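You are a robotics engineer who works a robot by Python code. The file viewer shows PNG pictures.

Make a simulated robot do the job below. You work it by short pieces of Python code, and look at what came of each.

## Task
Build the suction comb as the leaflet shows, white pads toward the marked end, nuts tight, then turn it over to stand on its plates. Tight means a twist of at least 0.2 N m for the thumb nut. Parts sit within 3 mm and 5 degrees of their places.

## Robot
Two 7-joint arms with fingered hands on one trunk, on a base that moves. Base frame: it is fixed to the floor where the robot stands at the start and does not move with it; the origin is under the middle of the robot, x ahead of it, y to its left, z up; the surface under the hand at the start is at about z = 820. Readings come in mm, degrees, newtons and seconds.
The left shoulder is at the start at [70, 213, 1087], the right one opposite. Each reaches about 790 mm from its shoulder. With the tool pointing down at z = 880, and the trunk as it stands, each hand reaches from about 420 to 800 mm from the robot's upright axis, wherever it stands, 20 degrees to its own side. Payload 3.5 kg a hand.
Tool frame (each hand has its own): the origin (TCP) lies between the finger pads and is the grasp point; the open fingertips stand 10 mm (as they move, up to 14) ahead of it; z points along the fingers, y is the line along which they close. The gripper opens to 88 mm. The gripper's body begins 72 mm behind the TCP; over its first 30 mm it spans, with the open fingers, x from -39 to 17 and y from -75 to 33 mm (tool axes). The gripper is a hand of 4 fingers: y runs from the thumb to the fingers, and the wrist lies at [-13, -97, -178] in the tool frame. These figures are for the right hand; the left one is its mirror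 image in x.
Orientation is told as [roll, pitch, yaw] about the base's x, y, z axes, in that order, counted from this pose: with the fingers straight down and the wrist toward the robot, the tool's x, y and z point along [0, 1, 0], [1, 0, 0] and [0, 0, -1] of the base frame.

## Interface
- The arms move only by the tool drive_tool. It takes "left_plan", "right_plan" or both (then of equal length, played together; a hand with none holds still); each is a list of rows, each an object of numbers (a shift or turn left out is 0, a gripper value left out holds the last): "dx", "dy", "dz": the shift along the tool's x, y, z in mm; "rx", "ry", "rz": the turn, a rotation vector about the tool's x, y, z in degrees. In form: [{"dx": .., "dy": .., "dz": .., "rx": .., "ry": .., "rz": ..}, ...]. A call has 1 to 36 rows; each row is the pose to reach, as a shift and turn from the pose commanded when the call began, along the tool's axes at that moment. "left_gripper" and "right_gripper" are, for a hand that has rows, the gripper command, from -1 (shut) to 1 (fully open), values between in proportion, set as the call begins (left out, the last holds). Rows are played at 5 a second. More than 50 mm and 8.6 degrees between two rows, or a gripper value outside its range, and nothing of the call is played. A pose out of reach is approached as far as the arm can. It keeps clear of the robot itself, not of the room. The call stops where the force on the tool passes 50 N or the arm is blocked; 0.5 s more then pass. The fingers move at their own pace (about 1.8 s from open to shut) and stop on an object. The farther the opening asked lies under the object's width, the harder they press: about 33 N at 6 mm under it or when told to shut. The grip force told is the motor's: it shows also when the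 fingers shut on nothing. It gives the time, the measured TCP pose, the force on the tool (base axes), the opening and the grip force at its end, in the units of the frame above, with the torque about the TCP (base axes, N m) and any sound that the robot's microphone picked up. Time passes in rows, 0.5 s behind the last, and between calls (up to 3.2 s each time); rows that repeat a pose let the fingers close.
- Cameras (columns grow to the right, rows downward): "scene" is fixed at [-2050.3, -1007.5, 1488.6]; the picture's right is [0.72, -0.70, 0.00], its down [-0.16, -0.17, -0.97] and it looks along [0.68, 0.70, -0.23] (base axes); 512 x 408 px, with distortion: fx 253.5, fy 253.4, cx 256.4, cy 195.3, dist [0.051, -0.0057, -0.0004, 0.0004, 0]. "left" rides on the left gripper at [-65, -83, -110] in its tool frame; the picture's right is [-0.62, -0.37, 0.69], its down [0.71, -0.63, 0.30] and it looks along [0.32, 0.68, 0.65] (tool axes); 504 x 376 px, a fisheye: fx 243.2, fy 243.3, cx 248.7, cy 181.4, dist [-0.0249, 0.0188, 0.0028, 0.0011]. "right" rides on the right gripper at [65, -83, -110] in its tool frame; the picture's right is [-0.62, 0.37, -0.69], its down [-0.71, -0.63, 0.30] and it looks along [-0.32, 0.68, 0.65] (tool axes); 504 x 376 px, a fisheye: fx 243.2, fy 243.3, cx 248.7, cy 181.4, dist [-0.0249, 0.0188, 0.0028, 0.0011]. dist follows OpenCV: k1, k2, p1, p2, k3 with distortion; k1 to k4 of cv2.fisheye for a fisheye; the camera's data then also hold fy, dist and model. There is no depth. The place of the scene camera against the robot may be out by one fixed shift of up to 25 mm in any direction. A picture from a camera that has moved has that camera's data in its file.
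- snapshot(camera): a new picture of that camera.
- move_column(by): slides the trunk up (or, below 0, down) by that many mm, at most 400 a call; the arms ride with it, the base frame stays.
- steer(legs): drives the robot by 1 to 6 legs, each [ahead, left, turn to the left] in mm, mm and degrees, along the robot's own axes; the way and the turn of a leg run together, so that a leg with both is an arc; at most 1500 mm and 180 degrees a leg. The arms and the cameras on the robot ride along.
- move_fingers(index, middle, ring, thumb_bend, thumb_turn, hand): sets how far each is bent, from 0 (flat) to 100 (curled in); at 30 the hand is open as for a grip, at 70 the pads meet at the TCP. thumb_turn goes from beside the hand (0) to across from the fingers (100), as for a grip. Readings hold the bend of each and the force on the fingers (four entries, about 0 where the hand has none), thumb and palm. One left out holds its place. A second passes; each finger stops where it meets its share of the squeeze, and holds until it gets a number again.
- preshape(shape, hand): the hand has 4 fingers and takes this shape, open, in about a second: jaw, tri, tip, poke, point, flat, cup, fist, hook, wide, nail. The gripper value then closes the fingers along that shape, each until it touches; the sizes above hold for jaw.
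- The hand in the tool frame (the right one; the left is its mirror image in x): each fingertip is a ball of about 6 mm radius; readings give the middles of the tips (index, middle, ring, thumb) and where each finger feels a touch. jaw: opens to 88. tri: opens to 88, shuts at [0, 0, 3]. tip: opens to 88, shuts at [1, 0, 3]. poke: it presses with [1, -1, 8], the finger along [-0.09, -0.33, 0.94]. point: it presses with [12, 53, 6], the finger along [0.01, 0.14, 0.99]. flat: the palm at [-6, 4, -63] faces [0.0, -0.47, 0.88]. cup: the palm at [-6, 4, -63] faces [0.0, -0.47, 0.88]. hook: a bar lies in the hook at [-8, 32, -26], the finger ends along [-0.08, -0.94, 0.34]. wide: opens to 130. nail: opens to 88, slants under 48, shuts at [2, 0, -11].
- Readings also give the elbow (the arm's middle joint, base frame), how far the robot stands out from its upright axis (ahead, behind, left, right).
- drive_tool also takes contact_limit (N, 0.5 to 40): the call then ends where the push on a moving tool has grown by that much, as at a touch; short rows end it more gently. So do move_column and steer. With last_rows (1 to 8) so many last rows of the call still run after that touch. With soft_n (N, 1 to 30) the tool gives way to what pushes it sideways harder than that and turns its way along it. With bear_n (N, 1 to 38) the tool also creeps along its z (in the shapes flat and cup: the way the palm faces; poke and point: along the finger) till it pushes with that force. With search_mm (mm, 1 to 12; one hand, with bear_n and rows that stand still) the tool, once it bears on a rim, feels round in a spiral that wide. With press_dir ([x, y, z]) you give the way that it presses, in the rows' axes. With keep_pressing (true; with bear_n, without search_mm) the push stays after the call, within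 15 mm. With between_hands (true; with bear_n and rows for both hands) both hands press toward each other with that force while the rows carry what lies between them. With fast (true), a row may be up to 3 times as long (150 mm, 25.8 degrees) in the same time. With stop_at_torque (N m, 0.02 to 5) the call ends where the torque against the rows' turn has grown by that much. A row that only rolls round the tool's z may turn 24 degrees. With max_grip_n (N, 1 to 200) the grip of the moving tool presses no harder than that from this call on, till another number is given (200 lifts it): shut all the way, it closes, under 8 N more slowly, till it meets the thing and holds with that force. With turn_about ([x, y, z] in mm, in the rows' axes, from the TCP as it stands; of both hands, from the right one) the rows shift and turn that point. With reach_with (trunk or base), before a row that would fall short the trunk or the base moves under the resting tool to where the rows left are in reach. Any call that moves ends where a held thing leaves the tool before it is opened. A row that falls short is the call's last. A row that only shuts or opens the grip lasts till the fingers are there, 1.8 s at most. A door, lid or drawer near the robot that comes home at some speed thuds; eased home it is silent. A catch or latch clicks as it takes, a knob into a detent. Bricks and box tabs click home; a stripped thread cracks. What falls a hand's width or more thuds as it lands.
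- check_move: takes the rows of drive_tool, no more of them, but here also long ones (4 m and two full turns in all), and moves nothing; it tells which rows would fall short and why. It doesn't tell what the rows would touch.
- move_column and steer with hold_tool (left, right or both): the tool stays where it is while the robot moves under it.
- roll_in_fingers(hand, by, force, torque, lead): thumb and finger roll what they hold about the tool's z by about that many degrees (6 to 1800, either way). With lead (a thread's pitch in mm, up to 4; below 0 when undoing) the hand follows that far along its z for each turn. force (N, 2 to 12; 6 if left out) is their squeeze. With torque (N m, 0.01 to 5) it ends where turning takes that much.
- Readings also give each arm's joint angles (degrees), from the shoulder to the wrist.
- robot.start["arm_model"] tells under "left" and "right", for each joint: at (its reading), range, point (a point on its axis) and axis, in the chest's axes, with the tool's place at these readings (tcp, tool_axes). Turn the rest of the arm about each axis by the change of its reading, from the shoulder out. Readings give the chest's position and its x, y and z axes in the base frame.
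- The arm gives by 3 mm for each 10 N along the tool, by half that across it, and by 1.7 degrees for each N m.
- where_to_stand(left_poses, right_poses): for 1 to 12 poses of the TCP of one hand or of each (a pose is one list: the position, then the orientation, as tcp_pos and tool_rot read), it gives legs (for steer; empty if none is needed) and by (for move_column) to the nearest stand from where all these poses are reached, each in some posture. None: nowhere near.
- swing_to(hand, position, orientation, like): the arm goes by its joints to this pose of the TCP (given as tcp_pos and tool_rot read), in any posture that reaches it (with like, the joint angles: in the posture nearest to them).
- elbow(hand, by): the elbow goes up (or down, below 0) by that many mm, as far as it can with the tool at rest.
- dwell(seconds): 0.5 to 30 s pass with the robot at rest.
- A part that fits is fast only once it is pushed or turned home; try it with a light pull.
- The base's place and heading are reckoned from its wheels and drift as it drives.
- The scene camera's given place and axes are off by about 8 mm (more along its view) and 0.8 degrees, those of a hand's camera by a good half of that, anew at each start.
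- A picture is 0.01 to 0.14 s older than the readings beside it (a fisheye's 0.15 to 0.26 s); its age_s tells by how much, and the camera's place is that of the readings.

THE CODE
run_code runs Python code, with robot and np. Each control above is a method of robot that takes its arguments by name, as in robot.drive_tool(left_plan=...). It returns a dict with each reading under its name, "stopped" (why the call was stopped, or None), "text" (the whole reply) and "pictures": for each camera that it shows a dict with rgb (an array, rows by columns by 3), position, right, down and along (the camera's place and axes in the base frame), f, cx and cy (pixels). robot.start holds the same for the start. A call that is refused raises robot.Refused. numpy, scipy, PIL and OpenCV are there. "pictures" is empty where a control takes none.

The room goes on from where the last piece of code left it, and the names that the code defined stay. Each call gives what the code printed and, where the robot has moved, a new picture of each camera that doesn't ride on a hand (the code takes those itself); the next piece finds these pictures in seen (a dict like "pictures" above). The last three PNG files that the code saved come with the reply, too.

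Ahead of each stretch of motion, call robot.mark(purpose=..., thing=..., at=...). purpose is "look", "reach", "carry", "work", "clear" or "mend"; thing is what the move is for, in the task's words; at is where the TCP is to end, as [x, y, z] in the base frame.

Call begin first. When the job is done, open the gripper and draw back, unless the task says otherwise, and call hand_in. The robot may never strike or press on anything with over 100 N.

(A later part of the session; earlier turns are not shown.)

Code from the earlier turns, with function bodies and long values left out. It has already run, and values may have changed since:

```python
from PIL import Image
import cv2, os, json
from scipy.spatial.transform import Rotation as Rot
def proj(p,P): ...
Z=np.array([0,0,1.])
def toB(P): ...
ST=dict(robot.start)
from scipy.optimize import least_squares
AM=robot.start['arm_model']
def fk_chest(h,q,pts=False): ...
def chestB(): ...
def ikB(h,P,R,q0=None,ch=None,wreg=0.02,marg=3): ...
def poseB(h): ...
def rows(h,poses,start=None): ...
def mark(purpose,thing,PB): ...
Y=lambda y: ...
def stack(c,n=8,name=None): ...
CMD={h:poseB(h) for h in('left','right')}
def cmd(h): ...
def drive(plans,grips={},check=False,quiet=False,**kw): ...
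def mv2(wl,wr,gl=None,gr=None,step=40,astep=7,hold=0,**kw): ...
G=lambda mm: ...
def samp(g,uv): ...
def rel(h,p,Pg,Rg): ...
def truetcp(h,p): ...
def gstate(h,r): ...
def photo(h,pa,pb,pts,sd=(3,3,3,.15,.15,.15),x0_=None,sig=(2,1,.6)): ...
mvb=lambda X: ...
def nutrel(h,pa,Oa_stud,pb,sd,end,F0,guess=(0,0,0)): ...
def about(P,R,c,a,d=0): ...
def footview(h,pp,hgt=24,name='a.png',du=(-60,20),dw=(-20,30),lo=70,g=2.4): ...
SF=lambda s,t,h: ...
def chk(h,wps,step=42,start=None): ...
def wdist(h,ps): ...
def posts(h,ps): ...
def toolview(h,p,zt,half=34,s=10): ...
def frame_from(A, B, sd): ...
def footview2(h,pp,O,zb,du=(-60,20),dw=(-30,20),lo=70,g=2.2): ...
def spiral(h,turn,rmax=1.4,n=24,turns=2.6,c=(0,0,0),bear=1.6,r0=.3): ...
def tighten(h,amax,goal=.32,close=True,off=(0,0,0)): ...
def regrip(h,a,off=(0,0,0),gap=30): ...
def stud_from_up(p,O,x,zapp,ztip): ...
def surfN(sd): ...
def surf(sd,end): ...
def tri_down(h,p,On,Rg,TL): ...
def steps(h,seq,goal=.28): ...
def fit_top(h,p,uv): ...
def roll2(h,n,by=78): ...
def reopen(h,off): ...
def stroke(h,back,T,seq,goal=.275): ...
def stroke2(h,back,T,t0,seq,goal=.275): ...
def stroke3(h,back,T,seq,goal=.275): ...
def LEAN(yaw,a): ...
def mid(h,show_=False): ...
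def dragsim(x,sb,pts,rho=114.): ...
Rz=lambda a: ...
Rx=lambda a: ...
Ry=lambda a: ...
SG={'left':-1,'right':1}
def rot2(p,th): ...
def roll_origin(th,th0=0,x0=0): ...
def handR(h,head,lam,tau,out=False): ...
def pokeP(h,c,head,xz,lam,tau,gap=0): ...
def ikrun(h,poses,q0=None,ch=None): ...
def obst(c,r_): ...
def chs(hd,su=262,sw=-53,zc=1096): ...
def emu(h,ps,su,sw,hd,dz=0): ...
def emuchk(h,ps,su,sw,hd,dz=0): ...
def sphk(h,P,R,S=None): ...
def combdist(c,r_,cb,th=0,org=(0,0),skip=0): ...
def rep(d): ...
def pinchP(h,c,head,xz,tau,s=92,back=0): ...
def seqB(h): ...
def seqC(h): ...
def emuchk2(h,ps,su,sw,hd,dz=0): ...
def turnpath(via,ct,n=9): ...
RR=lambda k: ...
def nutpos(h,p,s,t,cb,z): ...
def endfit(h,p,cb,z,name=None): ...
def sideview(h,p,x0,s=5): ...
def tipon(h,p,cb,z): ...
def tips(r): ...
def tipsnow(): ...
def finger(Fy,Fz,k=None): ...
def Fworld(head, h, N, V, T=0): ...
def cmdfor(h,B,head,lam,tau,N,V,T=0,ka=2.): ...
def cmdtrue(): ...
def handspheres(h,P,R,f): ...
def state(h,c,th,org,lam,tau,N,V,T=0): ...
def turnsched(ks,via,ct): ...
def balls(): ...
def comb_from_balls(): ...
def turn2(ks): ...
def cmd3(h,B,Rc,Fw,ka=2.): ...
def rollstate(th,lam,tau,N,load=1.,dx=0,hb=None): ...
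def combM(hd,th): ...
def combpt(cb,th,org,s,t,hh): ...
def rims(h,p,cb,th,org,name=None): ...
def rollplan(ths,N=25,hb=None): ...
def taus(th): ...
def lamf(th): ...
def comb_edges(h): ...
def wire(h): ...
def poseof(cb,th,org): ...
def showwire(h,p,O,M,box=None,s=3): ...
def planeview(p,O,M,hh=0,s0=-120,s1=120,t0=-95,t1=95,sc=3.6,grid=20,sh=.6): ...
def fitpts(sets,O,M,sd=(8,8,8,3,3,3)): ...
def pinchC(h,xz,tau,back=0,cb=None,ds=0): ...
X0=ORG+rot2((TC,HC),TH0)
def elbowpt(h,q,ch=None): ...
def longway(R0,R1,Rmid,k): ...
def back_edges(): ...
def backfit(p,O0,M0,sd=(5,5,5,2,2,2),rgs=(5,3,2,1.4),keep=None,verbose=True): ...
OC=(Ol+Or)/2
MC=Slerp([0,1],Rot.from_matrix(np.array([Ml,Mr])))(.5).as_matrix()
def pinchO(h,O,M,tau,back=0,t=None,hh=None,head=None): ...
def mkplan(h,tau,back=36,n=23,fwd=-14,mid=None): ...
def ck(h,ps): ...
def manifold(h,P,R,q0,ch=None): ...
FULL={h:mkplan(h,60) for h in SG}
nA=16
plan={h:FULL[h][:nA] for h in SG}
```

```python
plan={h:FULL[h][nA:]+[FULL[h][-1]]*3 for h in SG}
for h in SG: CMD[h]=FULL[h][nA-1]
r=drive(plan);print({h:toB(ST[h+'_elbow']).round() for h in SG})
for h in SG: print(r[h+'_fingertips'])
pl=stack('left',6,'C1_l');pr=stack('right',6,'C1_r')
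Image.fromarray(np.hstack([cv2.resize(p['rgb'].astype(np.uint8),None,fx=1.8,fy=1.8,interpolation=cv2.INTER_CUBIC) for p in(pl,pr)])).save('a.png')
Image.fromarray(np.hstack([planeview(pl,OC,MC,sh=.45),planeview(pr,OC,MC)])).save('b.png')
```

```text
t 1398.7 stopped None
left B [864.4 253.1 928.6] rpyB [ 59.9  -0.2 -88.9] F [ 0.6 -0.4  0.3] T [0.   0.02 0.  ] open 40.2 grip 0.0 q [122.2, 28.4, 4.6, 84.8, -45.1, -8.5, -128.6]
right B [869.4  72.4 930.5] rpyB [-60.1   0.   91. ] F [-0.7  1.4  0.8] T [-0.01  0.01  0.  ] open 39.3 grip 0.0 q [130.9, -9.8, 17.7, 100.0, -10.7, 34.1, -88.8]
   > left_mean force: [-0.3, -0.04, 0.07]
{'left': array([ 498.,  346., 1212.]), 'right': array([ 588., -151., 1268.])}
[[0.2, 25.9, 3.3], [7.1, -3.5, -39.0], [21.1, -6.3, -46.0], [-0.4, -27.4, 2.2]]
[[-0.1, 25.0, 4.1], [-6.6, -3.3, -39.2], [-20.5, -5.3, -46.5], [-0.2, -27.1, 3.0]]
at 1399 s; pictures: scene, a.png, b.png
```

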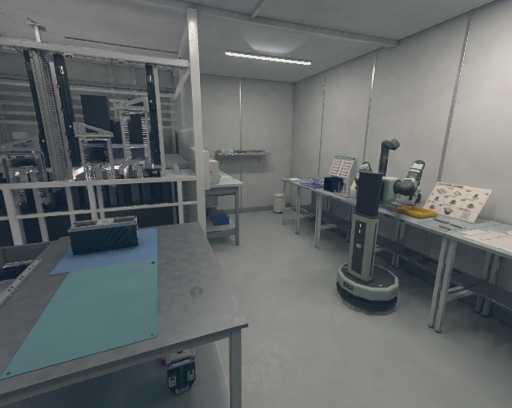

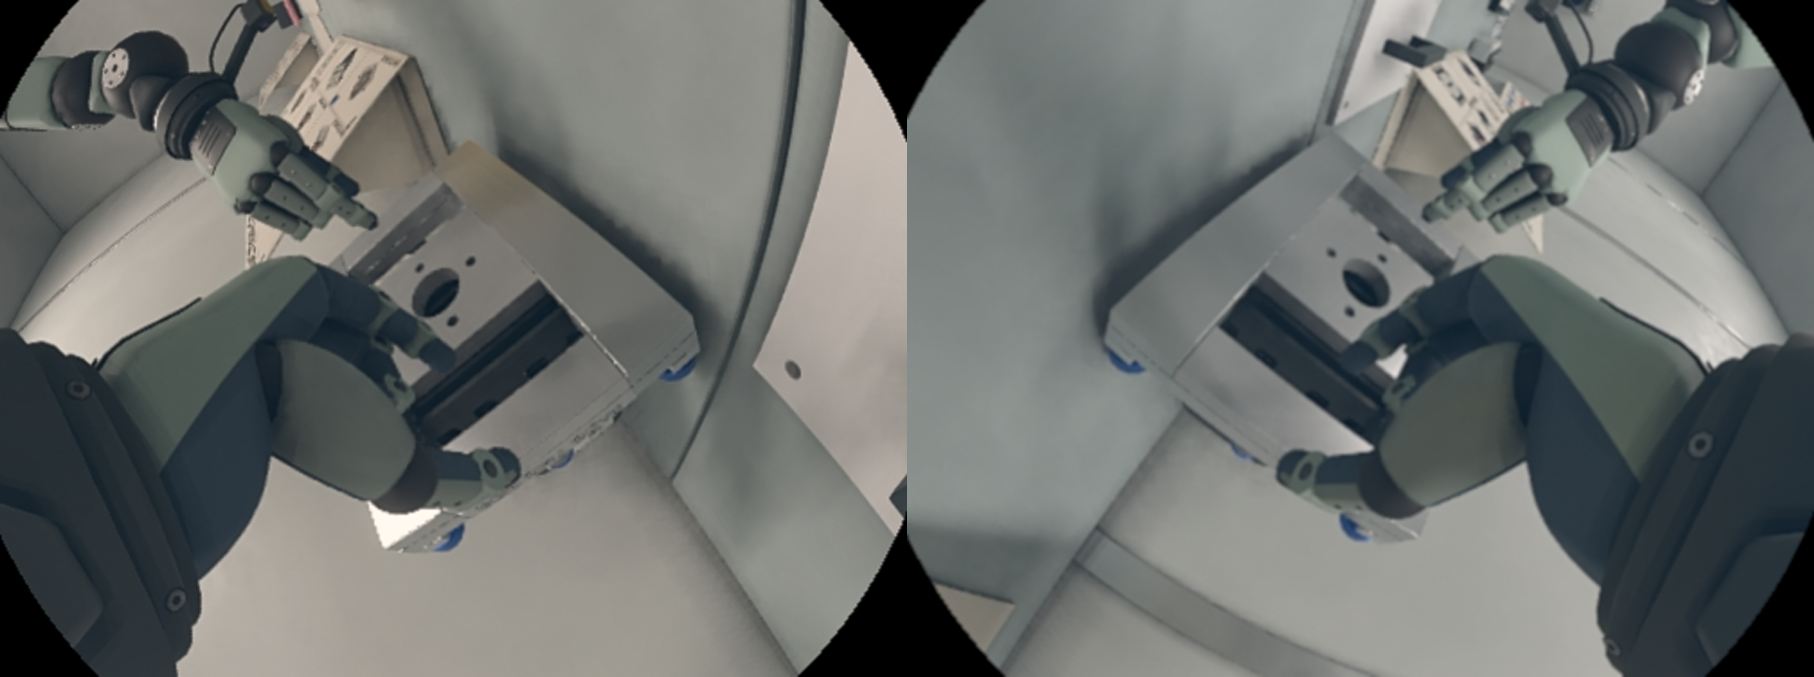

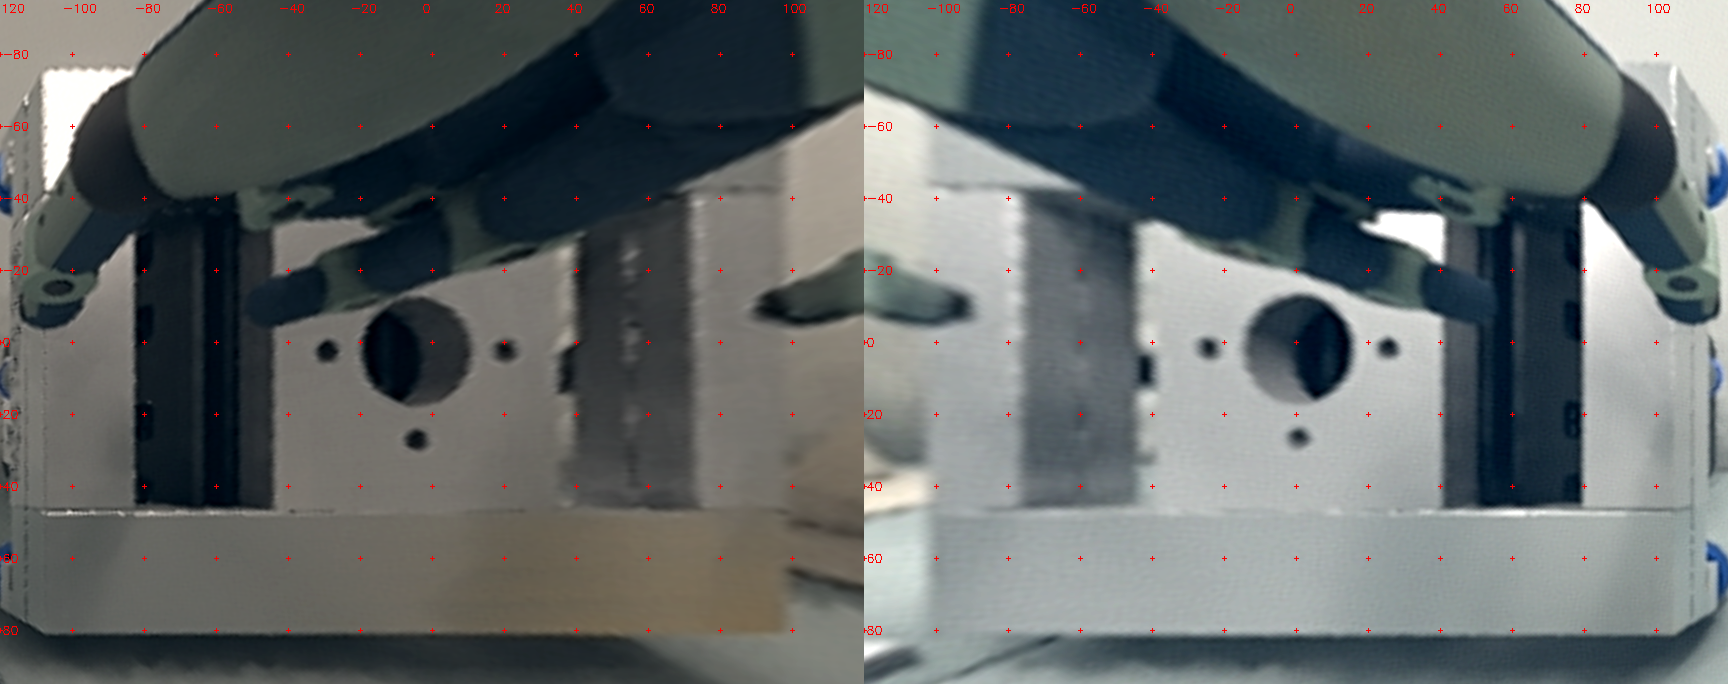

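```python
def keepf(h):
    g=SG[h];return lambda Q,T:((Q[:,1]>-8)|((T==2*g)&(Q[:,1]>-33)))&(T!=-g)
fits={}
for h,p,d in(('left',pl,(0,4,-2)),('right',pr,(0,-1,-1.5))):
    O_,M_,pts=backfit(p,OC+d,MC,sd=(5,5,5,1,1,1),keep=keepf(h));fits[h]=(O_,M_,pts)
    P,R=truetcp(h,p);print('  pic tcp',P.round(1),'cmd',cmd(h)[0].round(1),'tips in comb',((P+np.array(ST[h+'_fingertips'])@R.T-O_)@M_).round(1).tolist())
    Pg,Rg=pinchO(h,O_,M_,60,head=np.degrees(np.arctan2(M_[1,0],M_[0,0])));Pc,Rc=rel(h,p,Pg,Rg);print('  target',Pg.round(1),Pc.round(1),'nominal',pinchO(h,OC,MC,60)[0].round(1))
Image.fromarray(np.hstack([planeview(pl,*fits['left'][:2],sh=.45,s0=-125,s1=10,t0=-50,t1=85,sc=6,grid=10),planeview(pr,*fits['right'][:2],s0=-10,s1=125,t0=-50,t1=85,sc=6,grid=10)])).save('b.png')
```

```text
O [890.8 167.9 913.2] head -87.9 roll 107.6 s-tilt -0.0 {-4: (8, 0.0), -2: (15, -0.0), -1: (10, -0.1), 2: (10, -0.1), 4: (7, 0.0), 5: (17, 0.0), 6: (18, -0.3)}
  pic tcp [864.9 253.2 929.3] cmd [864.9 253.4 928.5] tips in comb [[-60.3, -7.9, -23.7], [-90.3, -23.9, -63.0], [-93.1, -39.1, -66.7], [-113.6, -7.6, -24.1]]
  target [895.5 258.6 908.3] [895.4 259.  907.6] nominal [896.8 254.6 910.5]
O [889.4 161.7 914.2] head -89.5 roll 107.3 s-tilt 0.4 {-4: (7, 0.1), -2: (10, -0.0), 1: (10, -0.2), 2: (15, 0.0), 4: (8, -0.0), 5: (17, -0.1), 6: (18, -0.5)}
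  pic tcp [870.7  69.3 928.5] cmd [869.8  72.6 929.9] tips in comb [[67.2, -6.5, -19.1], [96.1, -22.2, -59.6], [98.2, -37.3, -63.6], [119.3, -6.6, -19.5]]
  target [898.2  71.2 909.9] [897.3  74.6 911.3] nominal [901.5  73.6 910.9]
at 1399 s; pictures: b.png
```

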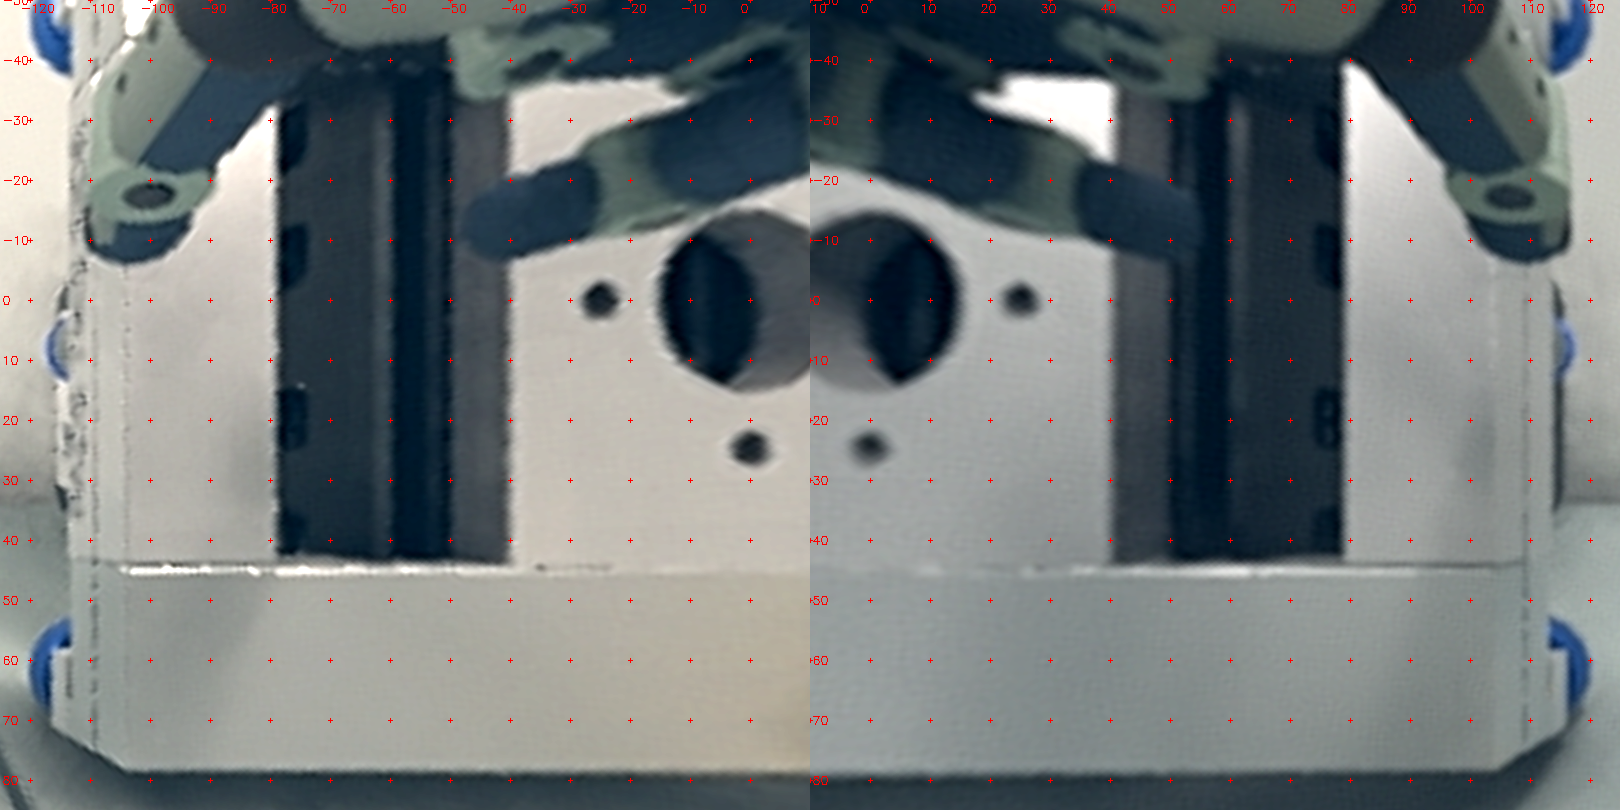

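```python
HC=12.5;TC=3.5;tg={}
for h,p in(('left',pl),('right',pr)):
    O_,M_,_=fits[h];Pg,Rg=pinchO(h,O_,M_,60,head=-88.6,back=1.8*-SG[h]);Pc,Rc=rel(h,p,Pg,Rg);tg[h]=(Pc,handR(h,-88.6,0,60,out=True));print(h,Pc.round(1))
wl,wr=[[(tg[h][0]-20*tg[h][1][:,2],tg[h][1]),tg[h]] for h in('left','right')]
mark('reach','suction comb',tg['left'][0])
r=mv2(wl,wr,step=9,hold=2,contact_limit=6)
for h in SG: gstate(h,r)
pl=stack('left',6,'C2_l');pr=stack('right',6,'C2_r')
Image.fromarray(np.hstack([cv2.resize(p['rgb'].astype(np.uint8),None,fx=1.8,fy=1.8,interpolation=cv2.INTER_CUBIC) for p in(pl,pr)])).save('a.png')
def keepg(h):
    g=SG[h];return lambda Q,T:((Q[:,1]>12)|((T==2*g)&(Q[:,1]>-15)))&(T!=-g)
for h,p in(('left',pl),('right',pr)):
    O_,M_,pts=backfit(p,*fits[h][:2],sd=(4,4,4,.7,.7,.7),keep=keepg(h));fits[h]=(O_,M_,pts);P,R=truetcp(h,p)
    print('  tips in comb',((P+np.array(ST[h+'_fingertips'])@R.T-O_)@M_).round(1).tolist())
Image.fromarray(np.hstack([planeview(pl,*fits['left'][:2],sh=.45,s0=-125,s1=10,t0=-50,t1=85,sc=6,grid=10),planeview(pr,*fits['right'][:2],s0=-10,s1=125,t0=-50,t1=85,sc=6,grid=10)])).save('b.png')
```

```text
left [894.2 259.  907.8]
right [899.2  74.6 909.7]
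t 1400.8 stopped None
left B [895.5 259.7 908.4] rpyB [ 60.    0.1 -88.9] F [0.8 0.5 0.6] T [0.01 0.01 0.03] open 40.2 grip 0.1 q [114.0, 26.9, 8.3, 73.1, -45.5, -10.9, -125.5]
right B [899.4  74.9 910.5] rpyB [-60.1   0.1  91.5] F [-0.2  0.2 -0.4] T [ 0.02 -0.02 -0.04] open 39.3 grip 0.0 q [124.7, -10.0, 14.7, 91.4, -13.6, 31.0, -90.5]
   > left_mean force: [0.1, 0.05, -0.43]
   > right_mean force: [0.43, 0.43, 0.14]
None 0.1 [0.1, 0.1, 0.0, 0.0, 0.0, 0.0] touch None tips [[0.2, 25.9, 3.3], [7.1, -3.5, -39.0], [21.1, -6.3, -46.0], [-0.4, -27.4, 2.2]] [0.1, 0.05, -0.43] [0.01 0.01 0.03] 1400.8
None 0.0 [0.0, 0.0, 0.0, 0.0, 0.0, 0.0] touch None tips [[-0.1, 25.0, 4.1], [-6.6, -3.3, -39.2], [-20.5, -5.3, -46.5], [-0.2, -27.1, 3.0]] [0.43, 0.43, 0.14] [ 0.02 -0.02 -0.04] 1400.8
O [890.9 169.  911.9] head -88.0 roll 107.7 s-tilt -0.1 {-4: (8, 0.1), -2: (10, -0.0), -1: (6, -0.1), 2: (6, 0.0), 4: (8, 0.0), 5: (5, -0.2), 6: (6, -0.3)}
  tips in comb [[-63.9, 2.2, 10.8], [-93.8, -13.8, -28.6], [-96.6, -29.0, -32.4], [-117.2, 2.3, 10.4]]
O [890.5 162.1 914.9] head -89.3 roll 107.6 s-tilt 0.6 {-4: (8, 0.0), -2: (6, 0.0), 1: (6, -0.1), 2: (10, -0.1), 4: (8, 0.0), 5: (5, -0.1), 6: (6, -0.4)}
  tips in comb [[65.4, 3.4, 14.8], [94.4, -12.2, -25.7], [96.5, -27.3, -29.8], [117.5, 3.1, 14.5]]
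at 1401 s; pictures: scene, a.png, b.png
```

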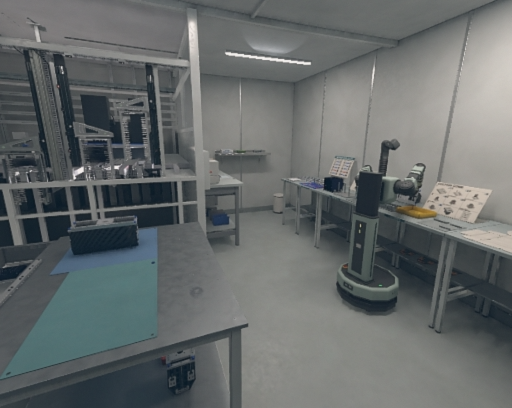

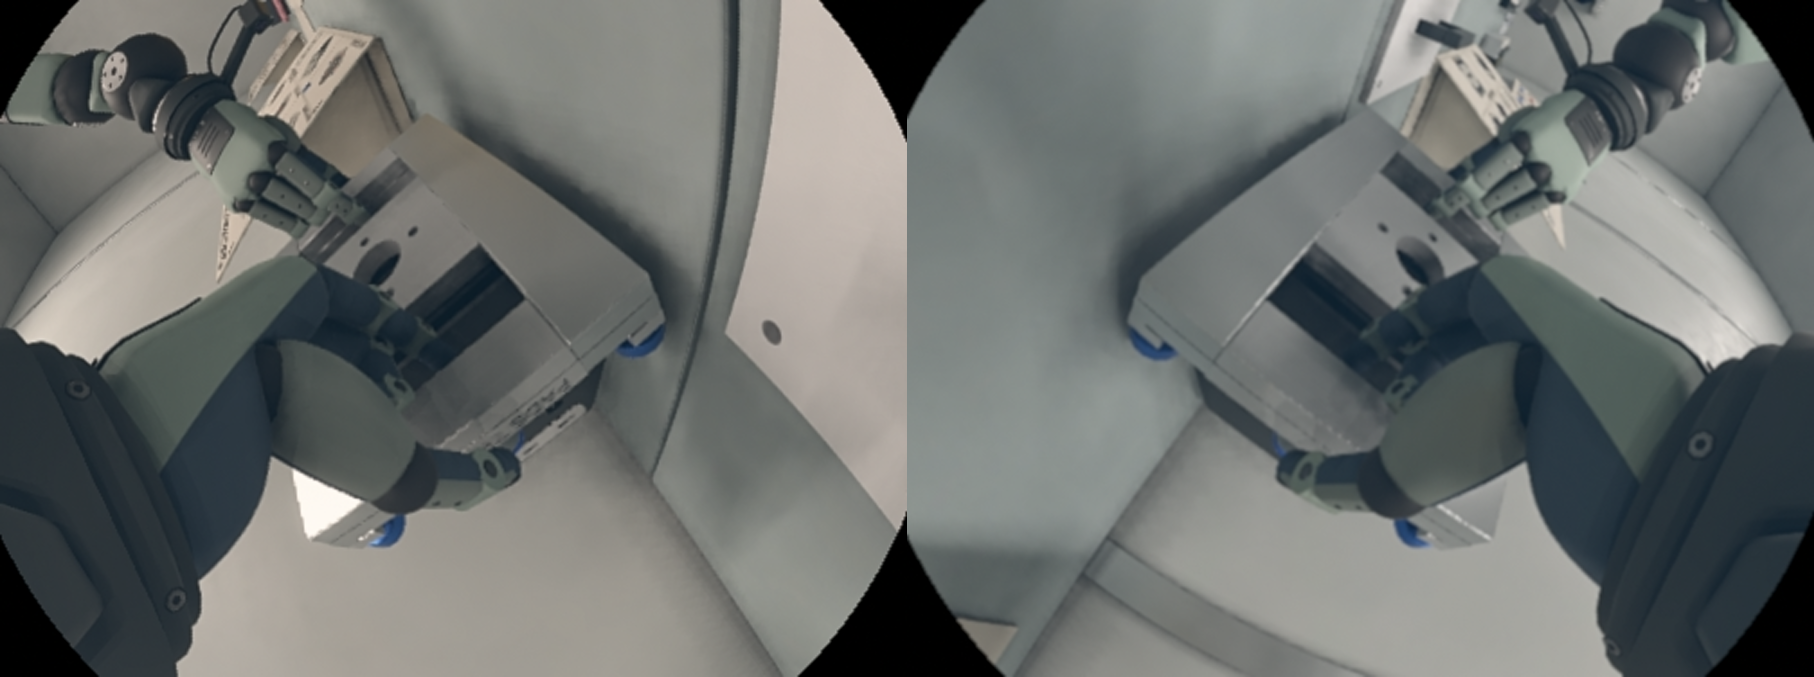

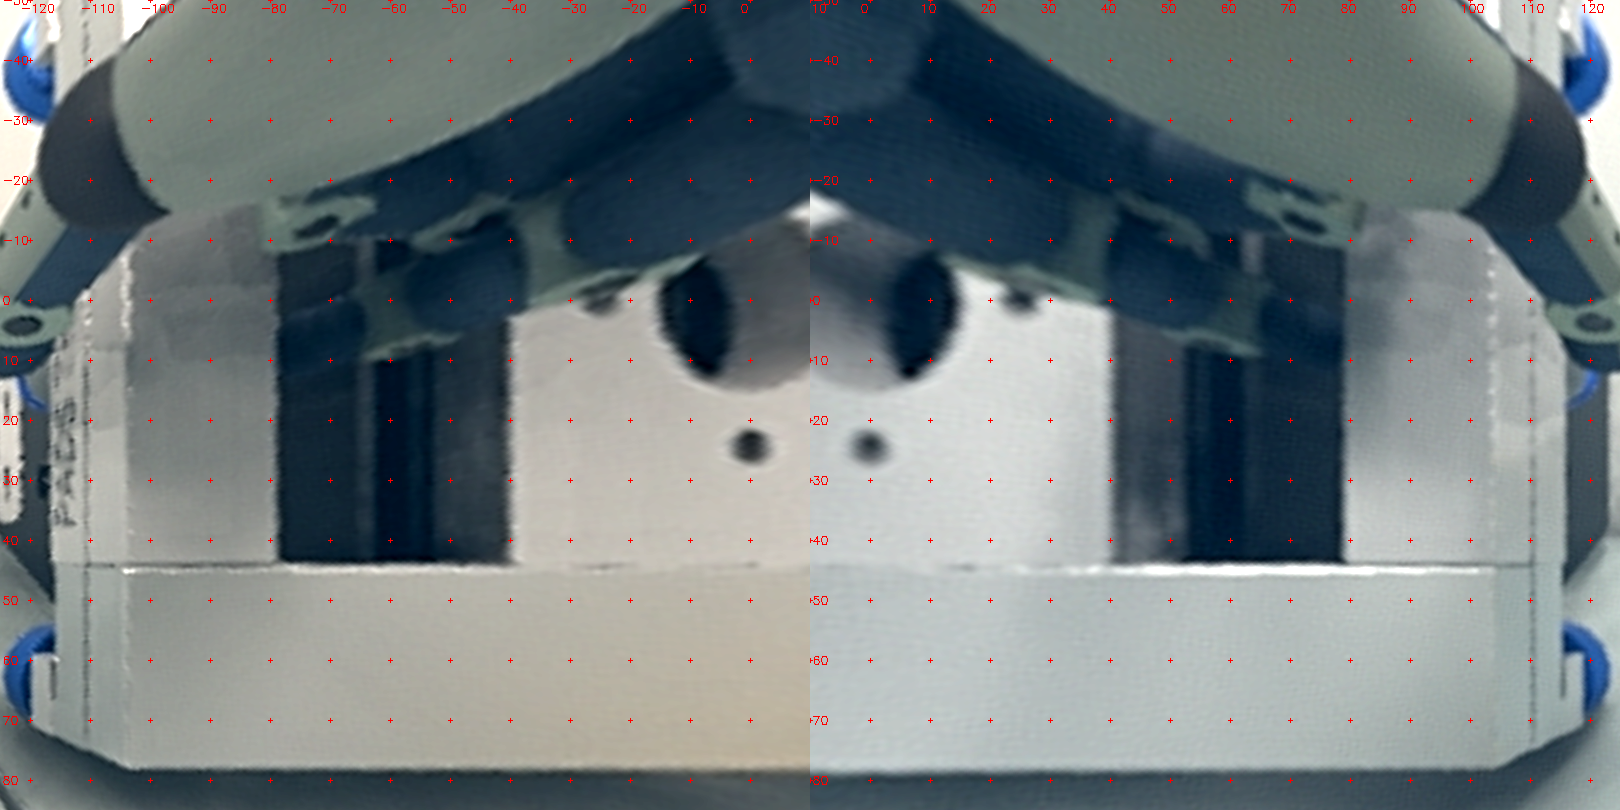

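```python
mark('reach','suction comb',cmd('left')[0])
r=drive({h:[cmd(h)]*2 for h in SG},{h:-1 for h in SG},max_grip_n=14,quiet=True)
for h in SG: gstate(h,r)
r=drive({h:[cmd(h)]*4 for h in SG},{h:-1 for h in SG},max_grip_n=36)
for h in SG: gstate(h,r)
pl=stack('left',6,'C3_l');pr=stack('right',6,'C3_r')
def hold_state(pl,pr):
    for h,p in(('left',pl),('right',pr)):
        O_,M_,pts=backfit(p,*fits[h][:2],sd=(4,4,4,.7,.7,.7),keep=keepg(h));fits[h]=(O_,M_,pts);P,R=truetcp(h,p)
        print('  tips in comb',((P+np.array(ST[h+'_fingertips'])@R.T-O_)@M_).round(1)[[0,3]].tolist())
hold_state(pl,pr)
Image.fromarray(np.hstack([cv2.resize(p['rgb'].astype(np.uint8),None,fx=1.8,fy=1.8,interpolation=cv2.INTER_CUBIC) for p in(pl,pr)])).save('a.png')
```

```text
None 14.1 [13.0, 0.0, 0.1, 0.1, 12.6, 0.0] touch [[0.5, 13.0, 3.3], None, None, [0.0, -12.1, 2.5]] tips [[-0.1, 16.4, 2.9], [7.2, -1.8, -48.9], [20.9, -3.7, -54.0], [-0.6, -17.1, 2.8]] [0.06, -0.42, 0.08] [ 0.02 -0.    0.  ] 1403.5
None 14.0 [12.9, 0.1, 0.0, 0.0, 12.5, 0.1] touch [[0.6, 11.8, 2.6], None, None, [0.5, -14.3, 2.3]] tips [[1.3, 14.5, 2.7], [-7.0, -2.5, -50.1], [-21.3, -4.3, -55.4], [0.1, -16.4, 2.0]] [0.48, 0.07, 0.47] [ 0.04 -0.07 -0.01] 1403.5
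t 1404.5 stopped None
left B [895.9 260.  908.5] rpyB [ 60.    0.2 -88.8] F [0.8 2.  0.7] T [-0.01 -0.01 -0.03] open 19.0 grip 32.8 q [114.1, 26.9, 8.3, 73.2, -45.5, -10.9, -125.5]
right B [900.1  74.  909.8] rpyB [-60.1   0.1  91.5] F [-0.2 -1.1  0.1] T [ 0.02 -0.    0.04] open 17.0 grip 32.7 q [124.7, -10.0, 14.7, 91.5, -13.7, 30.9, -90.6]
   > left_mean force: [1.36, 0.12, 0.08]
   > left_touch: [[-1.3, 13.7, 3.6], -, -, [0.3, -12.7, 1.4]]
   > right_mean force: [0.29, -0.62, 0.45]
   > right_touch: [[0.3, 13.4, 3.0], -, -, [-0.2, -13.1, 2.1]]
None 32.8 [28.3, 0.0, 0.0, 0.1, 30.0, 0.1] touch [[-1.3, 13.7, 3.6], None, None, [0.3, -12.7, 1.4]] tips [[-0.1, 16.4, 2.9], [7.2, -1.8, -48.9], [21.3, -3.4, -56.0], [0.7, -14.4, 2.3]] [1.36, 0.12, 0.08] [-0.01 -0.01 -0.03] 1404.5
None 32.7 [29.0, 0.0, 0.0, 0.0, 30.3, 0.0] touch [[0.3, 13.4, 3.0], None, None, [-0.2, -13.1, 2.1]] tips [[0.2, 14.7, 3.5], [-7.0, -2.5, -50.1], [-21.4, -2.8, -55.2], [-0.6, -15.4, 1.7]] [0.29, -0.62, 0.45] [ 0.02 -0.    0.04] 1404.5
O [890.5 169.5 912.3] head -87.8 roll 107.9 s-tilt -0.1 {-4: (8, 0.0), -2: (11, -0.1), -1: (6, -0.1), 2: (6, 0.0), 4: (8, 0.1), 5: (5, -0.1), 6: (6, -0.3)}
  tips in comb [[-73.3, 2.3, 11.6], [-104.1, 1.3, 11.7]]
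O [891.  162.1 915. ] head -89.3 roll 107.5 s-tilt 0.6 {-4: (8, 0.1), -2: (6, 0.0), 1: (6, -0.1), 2: (11, -0.1), 4: (8, 0.0), 5: (5, -0.1), 6: (6, -0.3)}
  tips in comb [[76.0, 4.0, 14.3], [106.1, 2.9, 13.2]]
at 1404 s; pictures: scene, a.png
```

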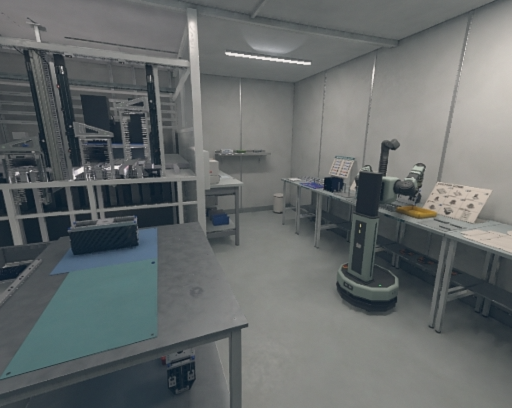

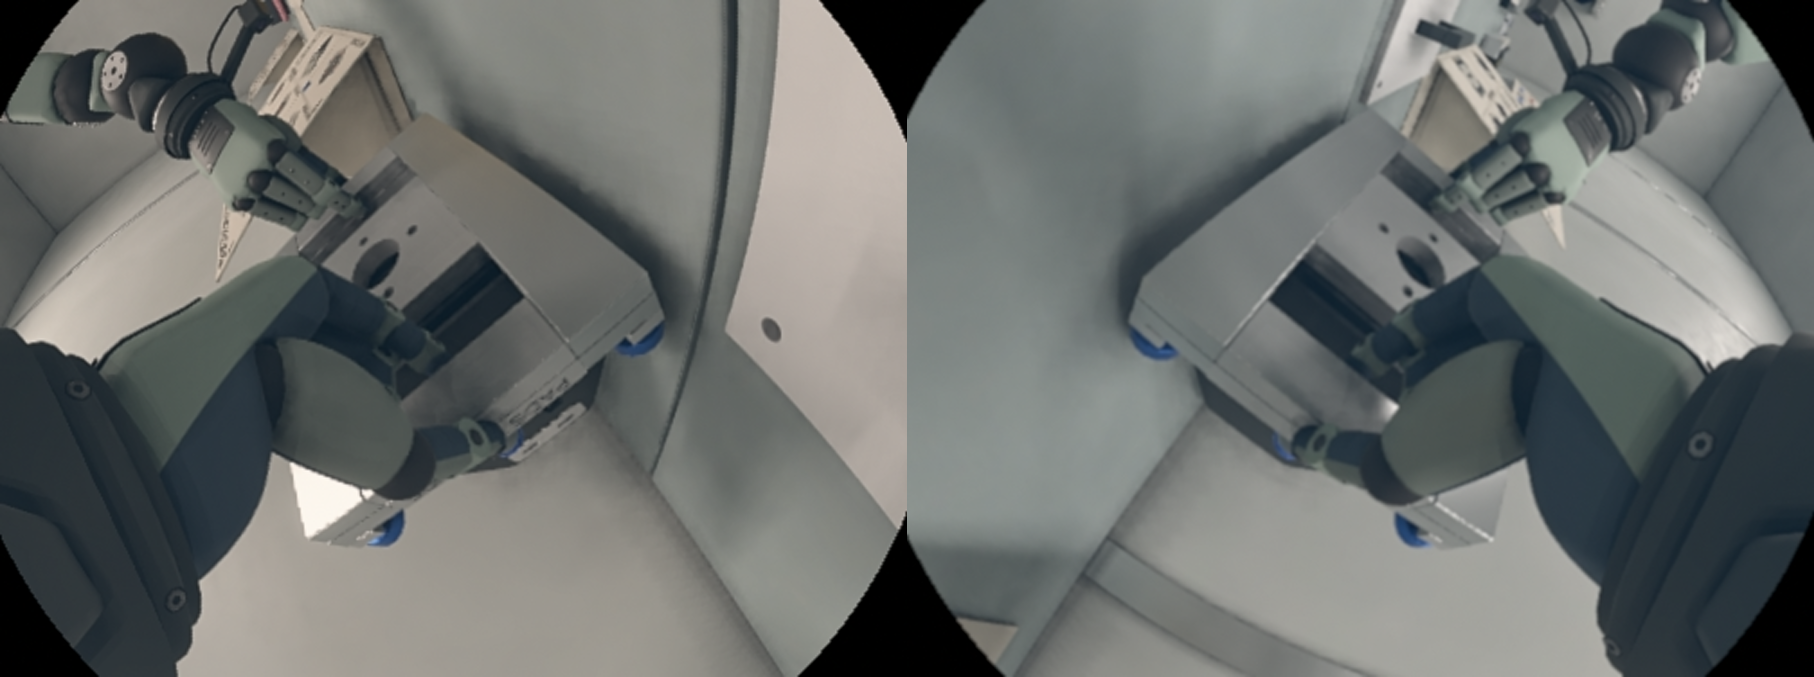

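```python
HD=-88.6;LN=np.array([np.cos(np.radians(HD+90)),np.sin(np.radians(HD+90)),0])
B0={h:cmd(h)[0]+cmd(h)[1]@np.array([0,0,2.6]) for h in SG}
def hang(h,dz,du,tau):
    R=handR(h,HD,0,tau,out=True);return B0[h]+dz*Z+du*LN-R@np.array([0,0,2.6]),R
sch1=[(2,0,60),(6,0,60),(12,-1,59),(19,-3,57.5),(27,-6,56),(35,-10,54.3),(41,-13,53),(44,-15,52.3)]
sch2=[(47,-17,51.7),(53,-21,50),(60,-27,48),(65.5,-33,46),(70,-39,44),(73.5,-45,41),(76,-51,38),(77,-56,35),(77,-60,32),(77,-63,30),(77,-65,28.5),(77,-65.5,28)]
if drive({h:[hang(h,*a) for a in sch1+sch2+[(68,-65,20)]] for h in SG},check=True):
    plan={h:[hang(h,*a) for a in sch1+sch1[-1:]*2] for h in SG}
    mark('carry','suction comb',plan['left'][-1][0])
    r=drive(plan);PLAN=plan
    for h in SG: gstate(h,r);print((poseB(h)[0]-plan[h][-1][0]).round(1))
    pl=stack('left',4,'C4_l');pr=stack('right',4,'C4_r')
    Image.fromarray(np.hstack([cv2.resize(p['rgb'].astype(np.uint8),None,fx=1.8,fy=1.8,interpolation=cv2.INTER_CUBIC) for p in(pl,pr)])).save('a.png')
```

```text
every row is in reach
t 1406.7 stopped None
left B [880.  258.5 952. ] rpyB [ 52.3   0.1 -88.8] F [  0.5   2.9 -10.4] T [ 0.02  0.07 -0.07] open 19.0 grip 33.0 q [124.7, 25.9, 5.5, 77.7, -41.1, -18.5, -117.1]
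right B [886.8  74.9 952.3] rpyB [-52.1   0.3  91.4] F [ 0.6 -2.5 -9.3] T [-0.03  0.08  0.05] open 17.0 grip 32.9 q [133.9, -7.9, 17.7, 94.0, -11.4, 18.1, -83.7]
   > left_mean force: [0.71, 2.14, -11.07]
   > left_touch: [[-1.7, 14.4, 3.1], -, -, [-2.3, -11.9, 2.3]]
   > right_mean force: [-0.49, -2.36, -9.86]
   > right_touch: [[1.0, 13.3, 3.1], -, -, [2.2, -13.2, 2.2]]
None 33.0 [27.3, 0.1, 0.0, 0.0, 29.9, 0.0] touch [[-1.7, 14.4, 3.1], None, None, [-2.3, -11.9, 2.3]] tips [[-1.0, 15.9, 3.2], [7.2, -1.8, -48.9], [21.3, -3.4, -56.0], [-2.3, -15.3, 1.2]] [0.71, 2.14, -11.07] [ 0.02  0.07 -0.07] 1406.7
[-0.3 -0.6 -0.4]
None 32.9 [27.6, 0.0, 0.1, 0.0, 30.1, 0.0] touch [[1.0, 13.3, 3.1], None, None, [2.2, -13.2, 2.2]] tips [[0.1, 14.9, 2.9], [-7.0, -2.5, -50.1], [-21.4, -2.8, -55.2], [2.2, -16.9, 0.7]] [-0.49, -2.36, -9.86] [-0.03  0.08  0.05] 1406.7
[ 2.   0.8 -1.9]
at 1407 s; pictures: scene, a.png
```

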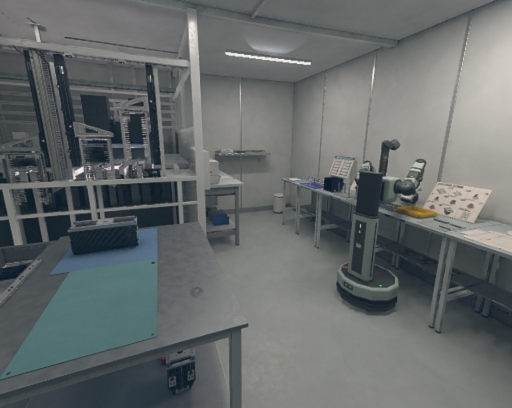

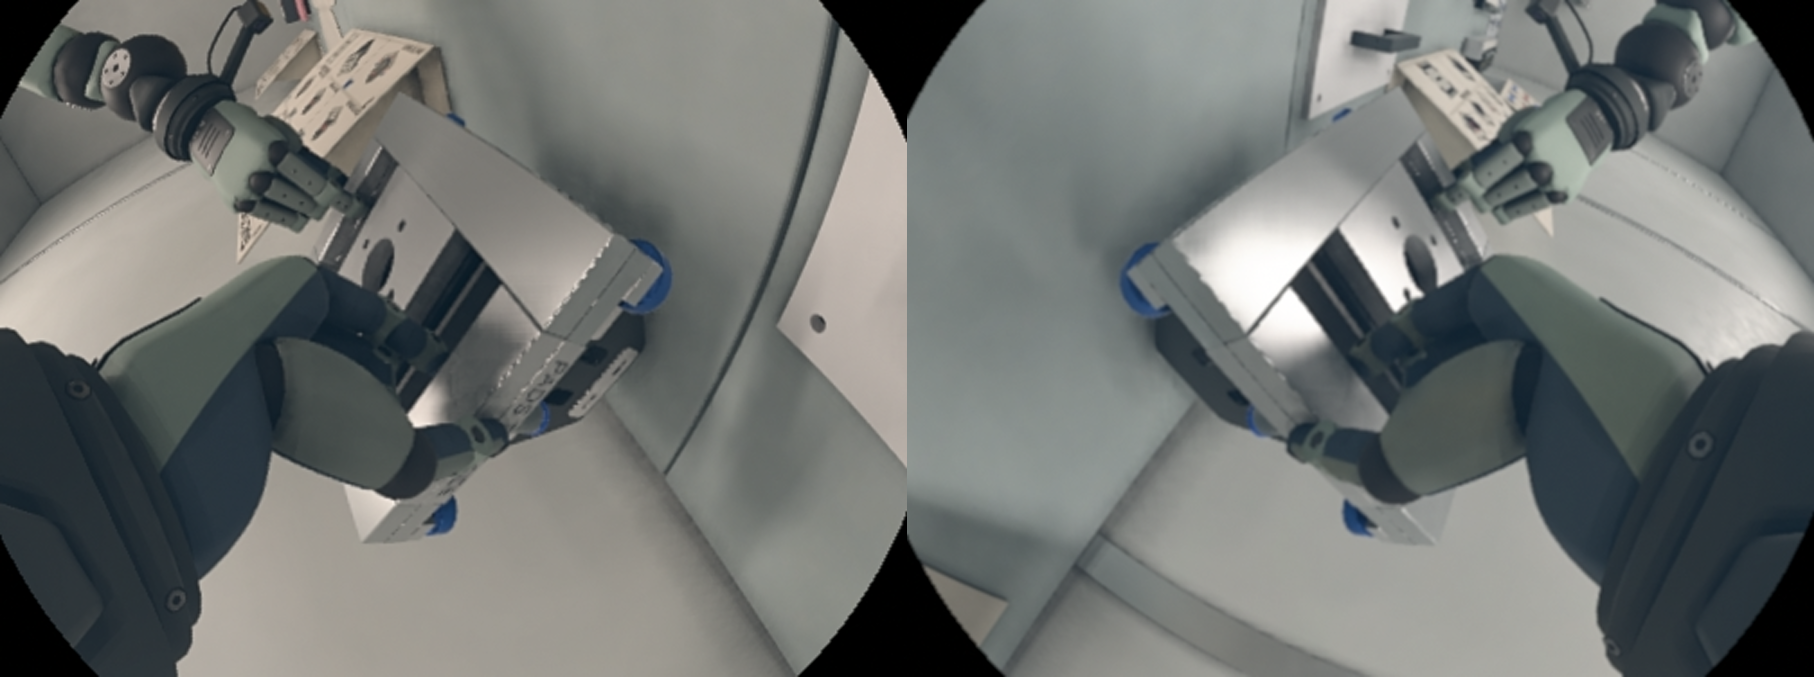

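```python
def guessO(h,p,th,tq):
    P,R=truetcp(h,p);tp=np.array(ST[h+'_fingertips'])[[0,3]].mean(0);M=combM(HD+(.8 if h=='left' else -.7),th);return P+R@tp-M@np.array(tq),M
TQ={'left':(-88.7,1.8,11.6),'right':(91,3.4,13.7)}
def scan(h,p,ths_):
    best=None;g=p['rgb'].astype(np.float32).mean(-1);Q,N,T=back_edges();m=keepg(h)(Q,T);Q,N=Q[m],N[m]
    for th in ths_:
        O_,M_=guessO(h,p,th,TQ[h]);a=samp(g,proj(p,(Q-1.8*N)@M_.T+O_));b=samp(g,proj(p,(Q+1.8*N)@M_.T+O_));sc=np.clip(a-b,-30,30).mean()
        if best is None or sc>best[0]: best=(sc,th,O_,M_)
    return best
def hold2(pl,pr,ths_):
    ims=[]
    for h,p in(('left',pl),('right',pr)):
        sc,th,O_,M_=scan(h,p,ths_);print(h,'scan',th,round(sc,1));O_,M_,pts=backfit(p,O_,M_,sd=(2.5,2.5,2.5,1,2,1),rgs=(3,2,1.4),keep=keepg(h));fits[h]=(O_,M_,pts);P,R=truetcp(h,p)
        print('  tips in comb',((P+np.array(ST[h+'_fingertips'])@R.T-O_)@M_).round(1)[[0,3]].tolist());ims.append(showwire(h,p,O_,M_,(160,30,420,330) if h=='left' else (80,30,340,330),3))
    Image.fromarray(np.hstack(ims)).save('b.png')
hold2(pl,pr,np.arange(125,150,1.))
```

```text
left scan 130.0 28.7
O [878.  170.1 957. ] head -87.1 roll 134.0 s-tilt -0.5 {-4: (8, 0.0), -2: (11, -0.1), -1: (6, -0.1), 2: (6, 0.0), 4: (8, 0.1), 5: (5, -0.0), 6: (6, -0.3)}
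  tips in comb [[-71.4, -0.4, 12.2], [-102.7, 0.6, 11.2]]
right scan 128.0 27.1
O [876.3 161.1 958.8] head -89.7 roll 133.7 s-tilt 0.6 {-4: (8, 0.1), -2: (6, -0.0), 1: (6, -0.3), 2: (11, -0.0), 4: (8, 0.0), 5: (5, -0.1), 6: (6, -0.4)}
  tips in comb [[73.3, -0.9, 14.9], [105.2, 1.1, 13.5]]
at 1407 s; pictures: b.png
```

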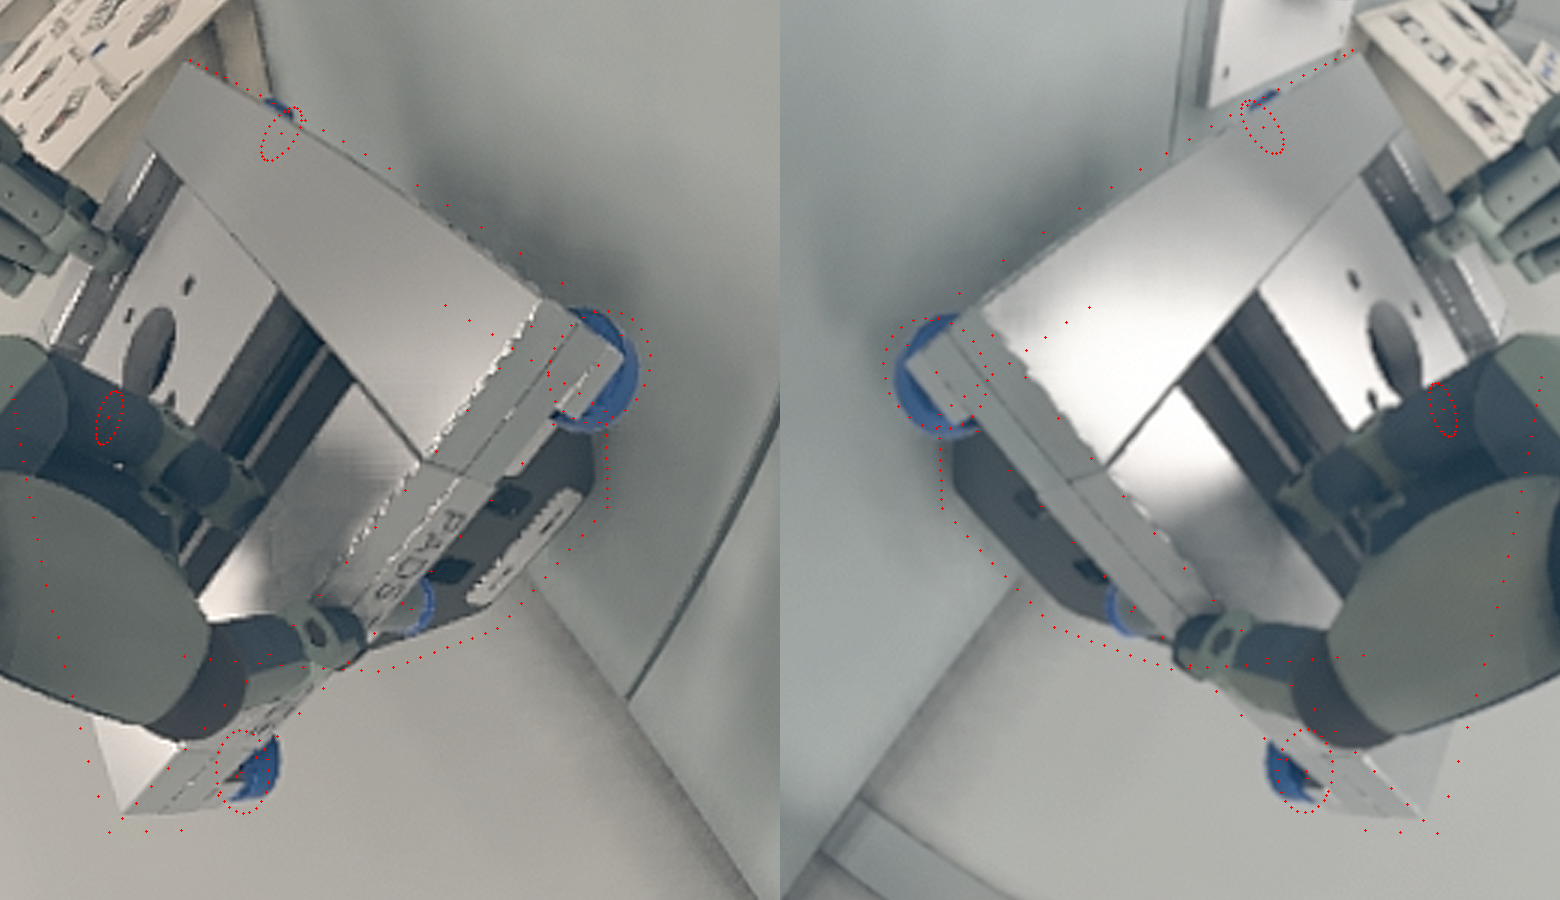

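```python
sch2=[(46.5,-16.5,52),(51,-19.5,51.4),(57,-24,50.4),(62.5,-30,49),(66.5,-36,47),(69.5,-42,44),(71.5,-48,40.5),(72.5,-53,37),(73,-58,33.5),(73,-61.5,30),(73,-64,27),(73,-65,25),(73,-65.5,24)]
for h in SG: CMD[h]=PLAN[h][-1]
if drive({h:[hang(h,*a) for a in sch2+[(64,-65,17)]] for h in SG},check=True):
    plan={h:[hang(h,*a) for a in sch2+sch2[-1:]*2] for h in SG}
    mark('carry','suction comb',plan['left'][-1][0])
    r=drive(plan);PLAN=plan
    for h in SG: gstate(h,r);print((poseB(h)[0]-plan[h][-1][0]).round(1))
    pl=stack('left',4,'C5_l');pr=stack('right',4,'C5_r')
    Image.fromarray(np.hstack([cv2.resize(p['rgb'].astype(np.uint8),None,fx=1.8,fy=1.8,interpolation=cv2.INTER_CUBIC) for p in(pl,pr)])).save('a.png')
    TQ={'left':(-87,0,11.7),'right':(89.3,0,14.2)};hold2(pl,pr,np.arange(155,195,1.))
```

```text
every row is in reach
t 1410.0 stopped None
left B [831.9 258.  980.2] rpyB [ 23.7  -0.2 -88.5] F [ -1.    2.5 -10.7] T [-0.04  0.03 -0.04] open 18.9 grip 33.2 q [130.0, 23.9, 8.2, 69.9, -34.2, -49.4, -93.0]
right B [837.1  74.5 982.2] rpyB [-23.8  -0.1  91.4] F [  0.3  -3.  -12.8] T [ 0.02  0.02 -0.05] open 16.0 grip 33.0 q [138.2, -1.5, 22.9, 87.4, -12.2, -16.9, -67.9]
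   > left_mean force: [0.77, 1.51, -12.51]
   > left_touch: [[-1.4, 14.2, 3.3], -, -, [-1.1, -12.0, 1.6]]
   > right_mean force: [-0.85, -1.45, -11.99]
   > right_touch: [[1.1, 13.3, 3.2], -, -, [1.9, -13.6, 2.0]]
None 33.2 [27.5, 0.1, 0.0, 0.0, 29.6, 0.0] touch [[-1.4, 14.2, 3.3], None, None, [-1.1, -12.0, 1.6]] tips [[-1.0, 15.9, 3.2], [7.2, -1.8, -48.9], [21.3, -3.4, -56.0], [-0.8, -14.8, 1.6]] [0.77, 1.51, -12.51] [-0.04  0.03 -0.04] 1410.0
[ 1.1  0.1 -2. ]
None 33.0 [27.5, 0.1, 0.0, 0.0, 29.4, 0.0] touch [[1.1, 13.3, 3.2], None, None, [1.9, -13.6, 2.0]] tips [[0.1, 14.9, 2.9], [-7.0, -2.5, -50.1], [-21.4, -2.8, -55.2], [1.2, -16.3, 2.2]] [-0.85, -1.45, -11.99] [ 0.02  0.02 -0.05] 1410.0
[ 1.8  1.7 -1.8]
left scan 176.0 19.6
O [834.8 169.2 985.8] head -87.9 roll 183.3 s-tilt -0.5 {-4: (8, -0.0), -2: (11, -0.1), -1: (6, -0.3), 2: (6, 0.1), 4: (8, 0.1), 5: (5, -0.1), 6: (5, 0.2)}
  tips in comb [[-72.1, -0.6, 8.6], [-102.8, -0.4, 7.4]]
right scan 174.0 21.7
O [835.2 160.  988.6] head -89.1 roll 181.4 s-tilt 1.1 {-4: (8, 0.0), -2: (6, 0.1), 1: (6, -0.2), 2: (11, -0.1), 4: (8, 0.0), 5: (5, -0.1), 6: (6, -0.1)}
  tips in comb [[73.7, -2.1, 11.4], [104.9, -1.1, 11.9]]
at 1410 s; pictures: scene, a.png, b.png
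```

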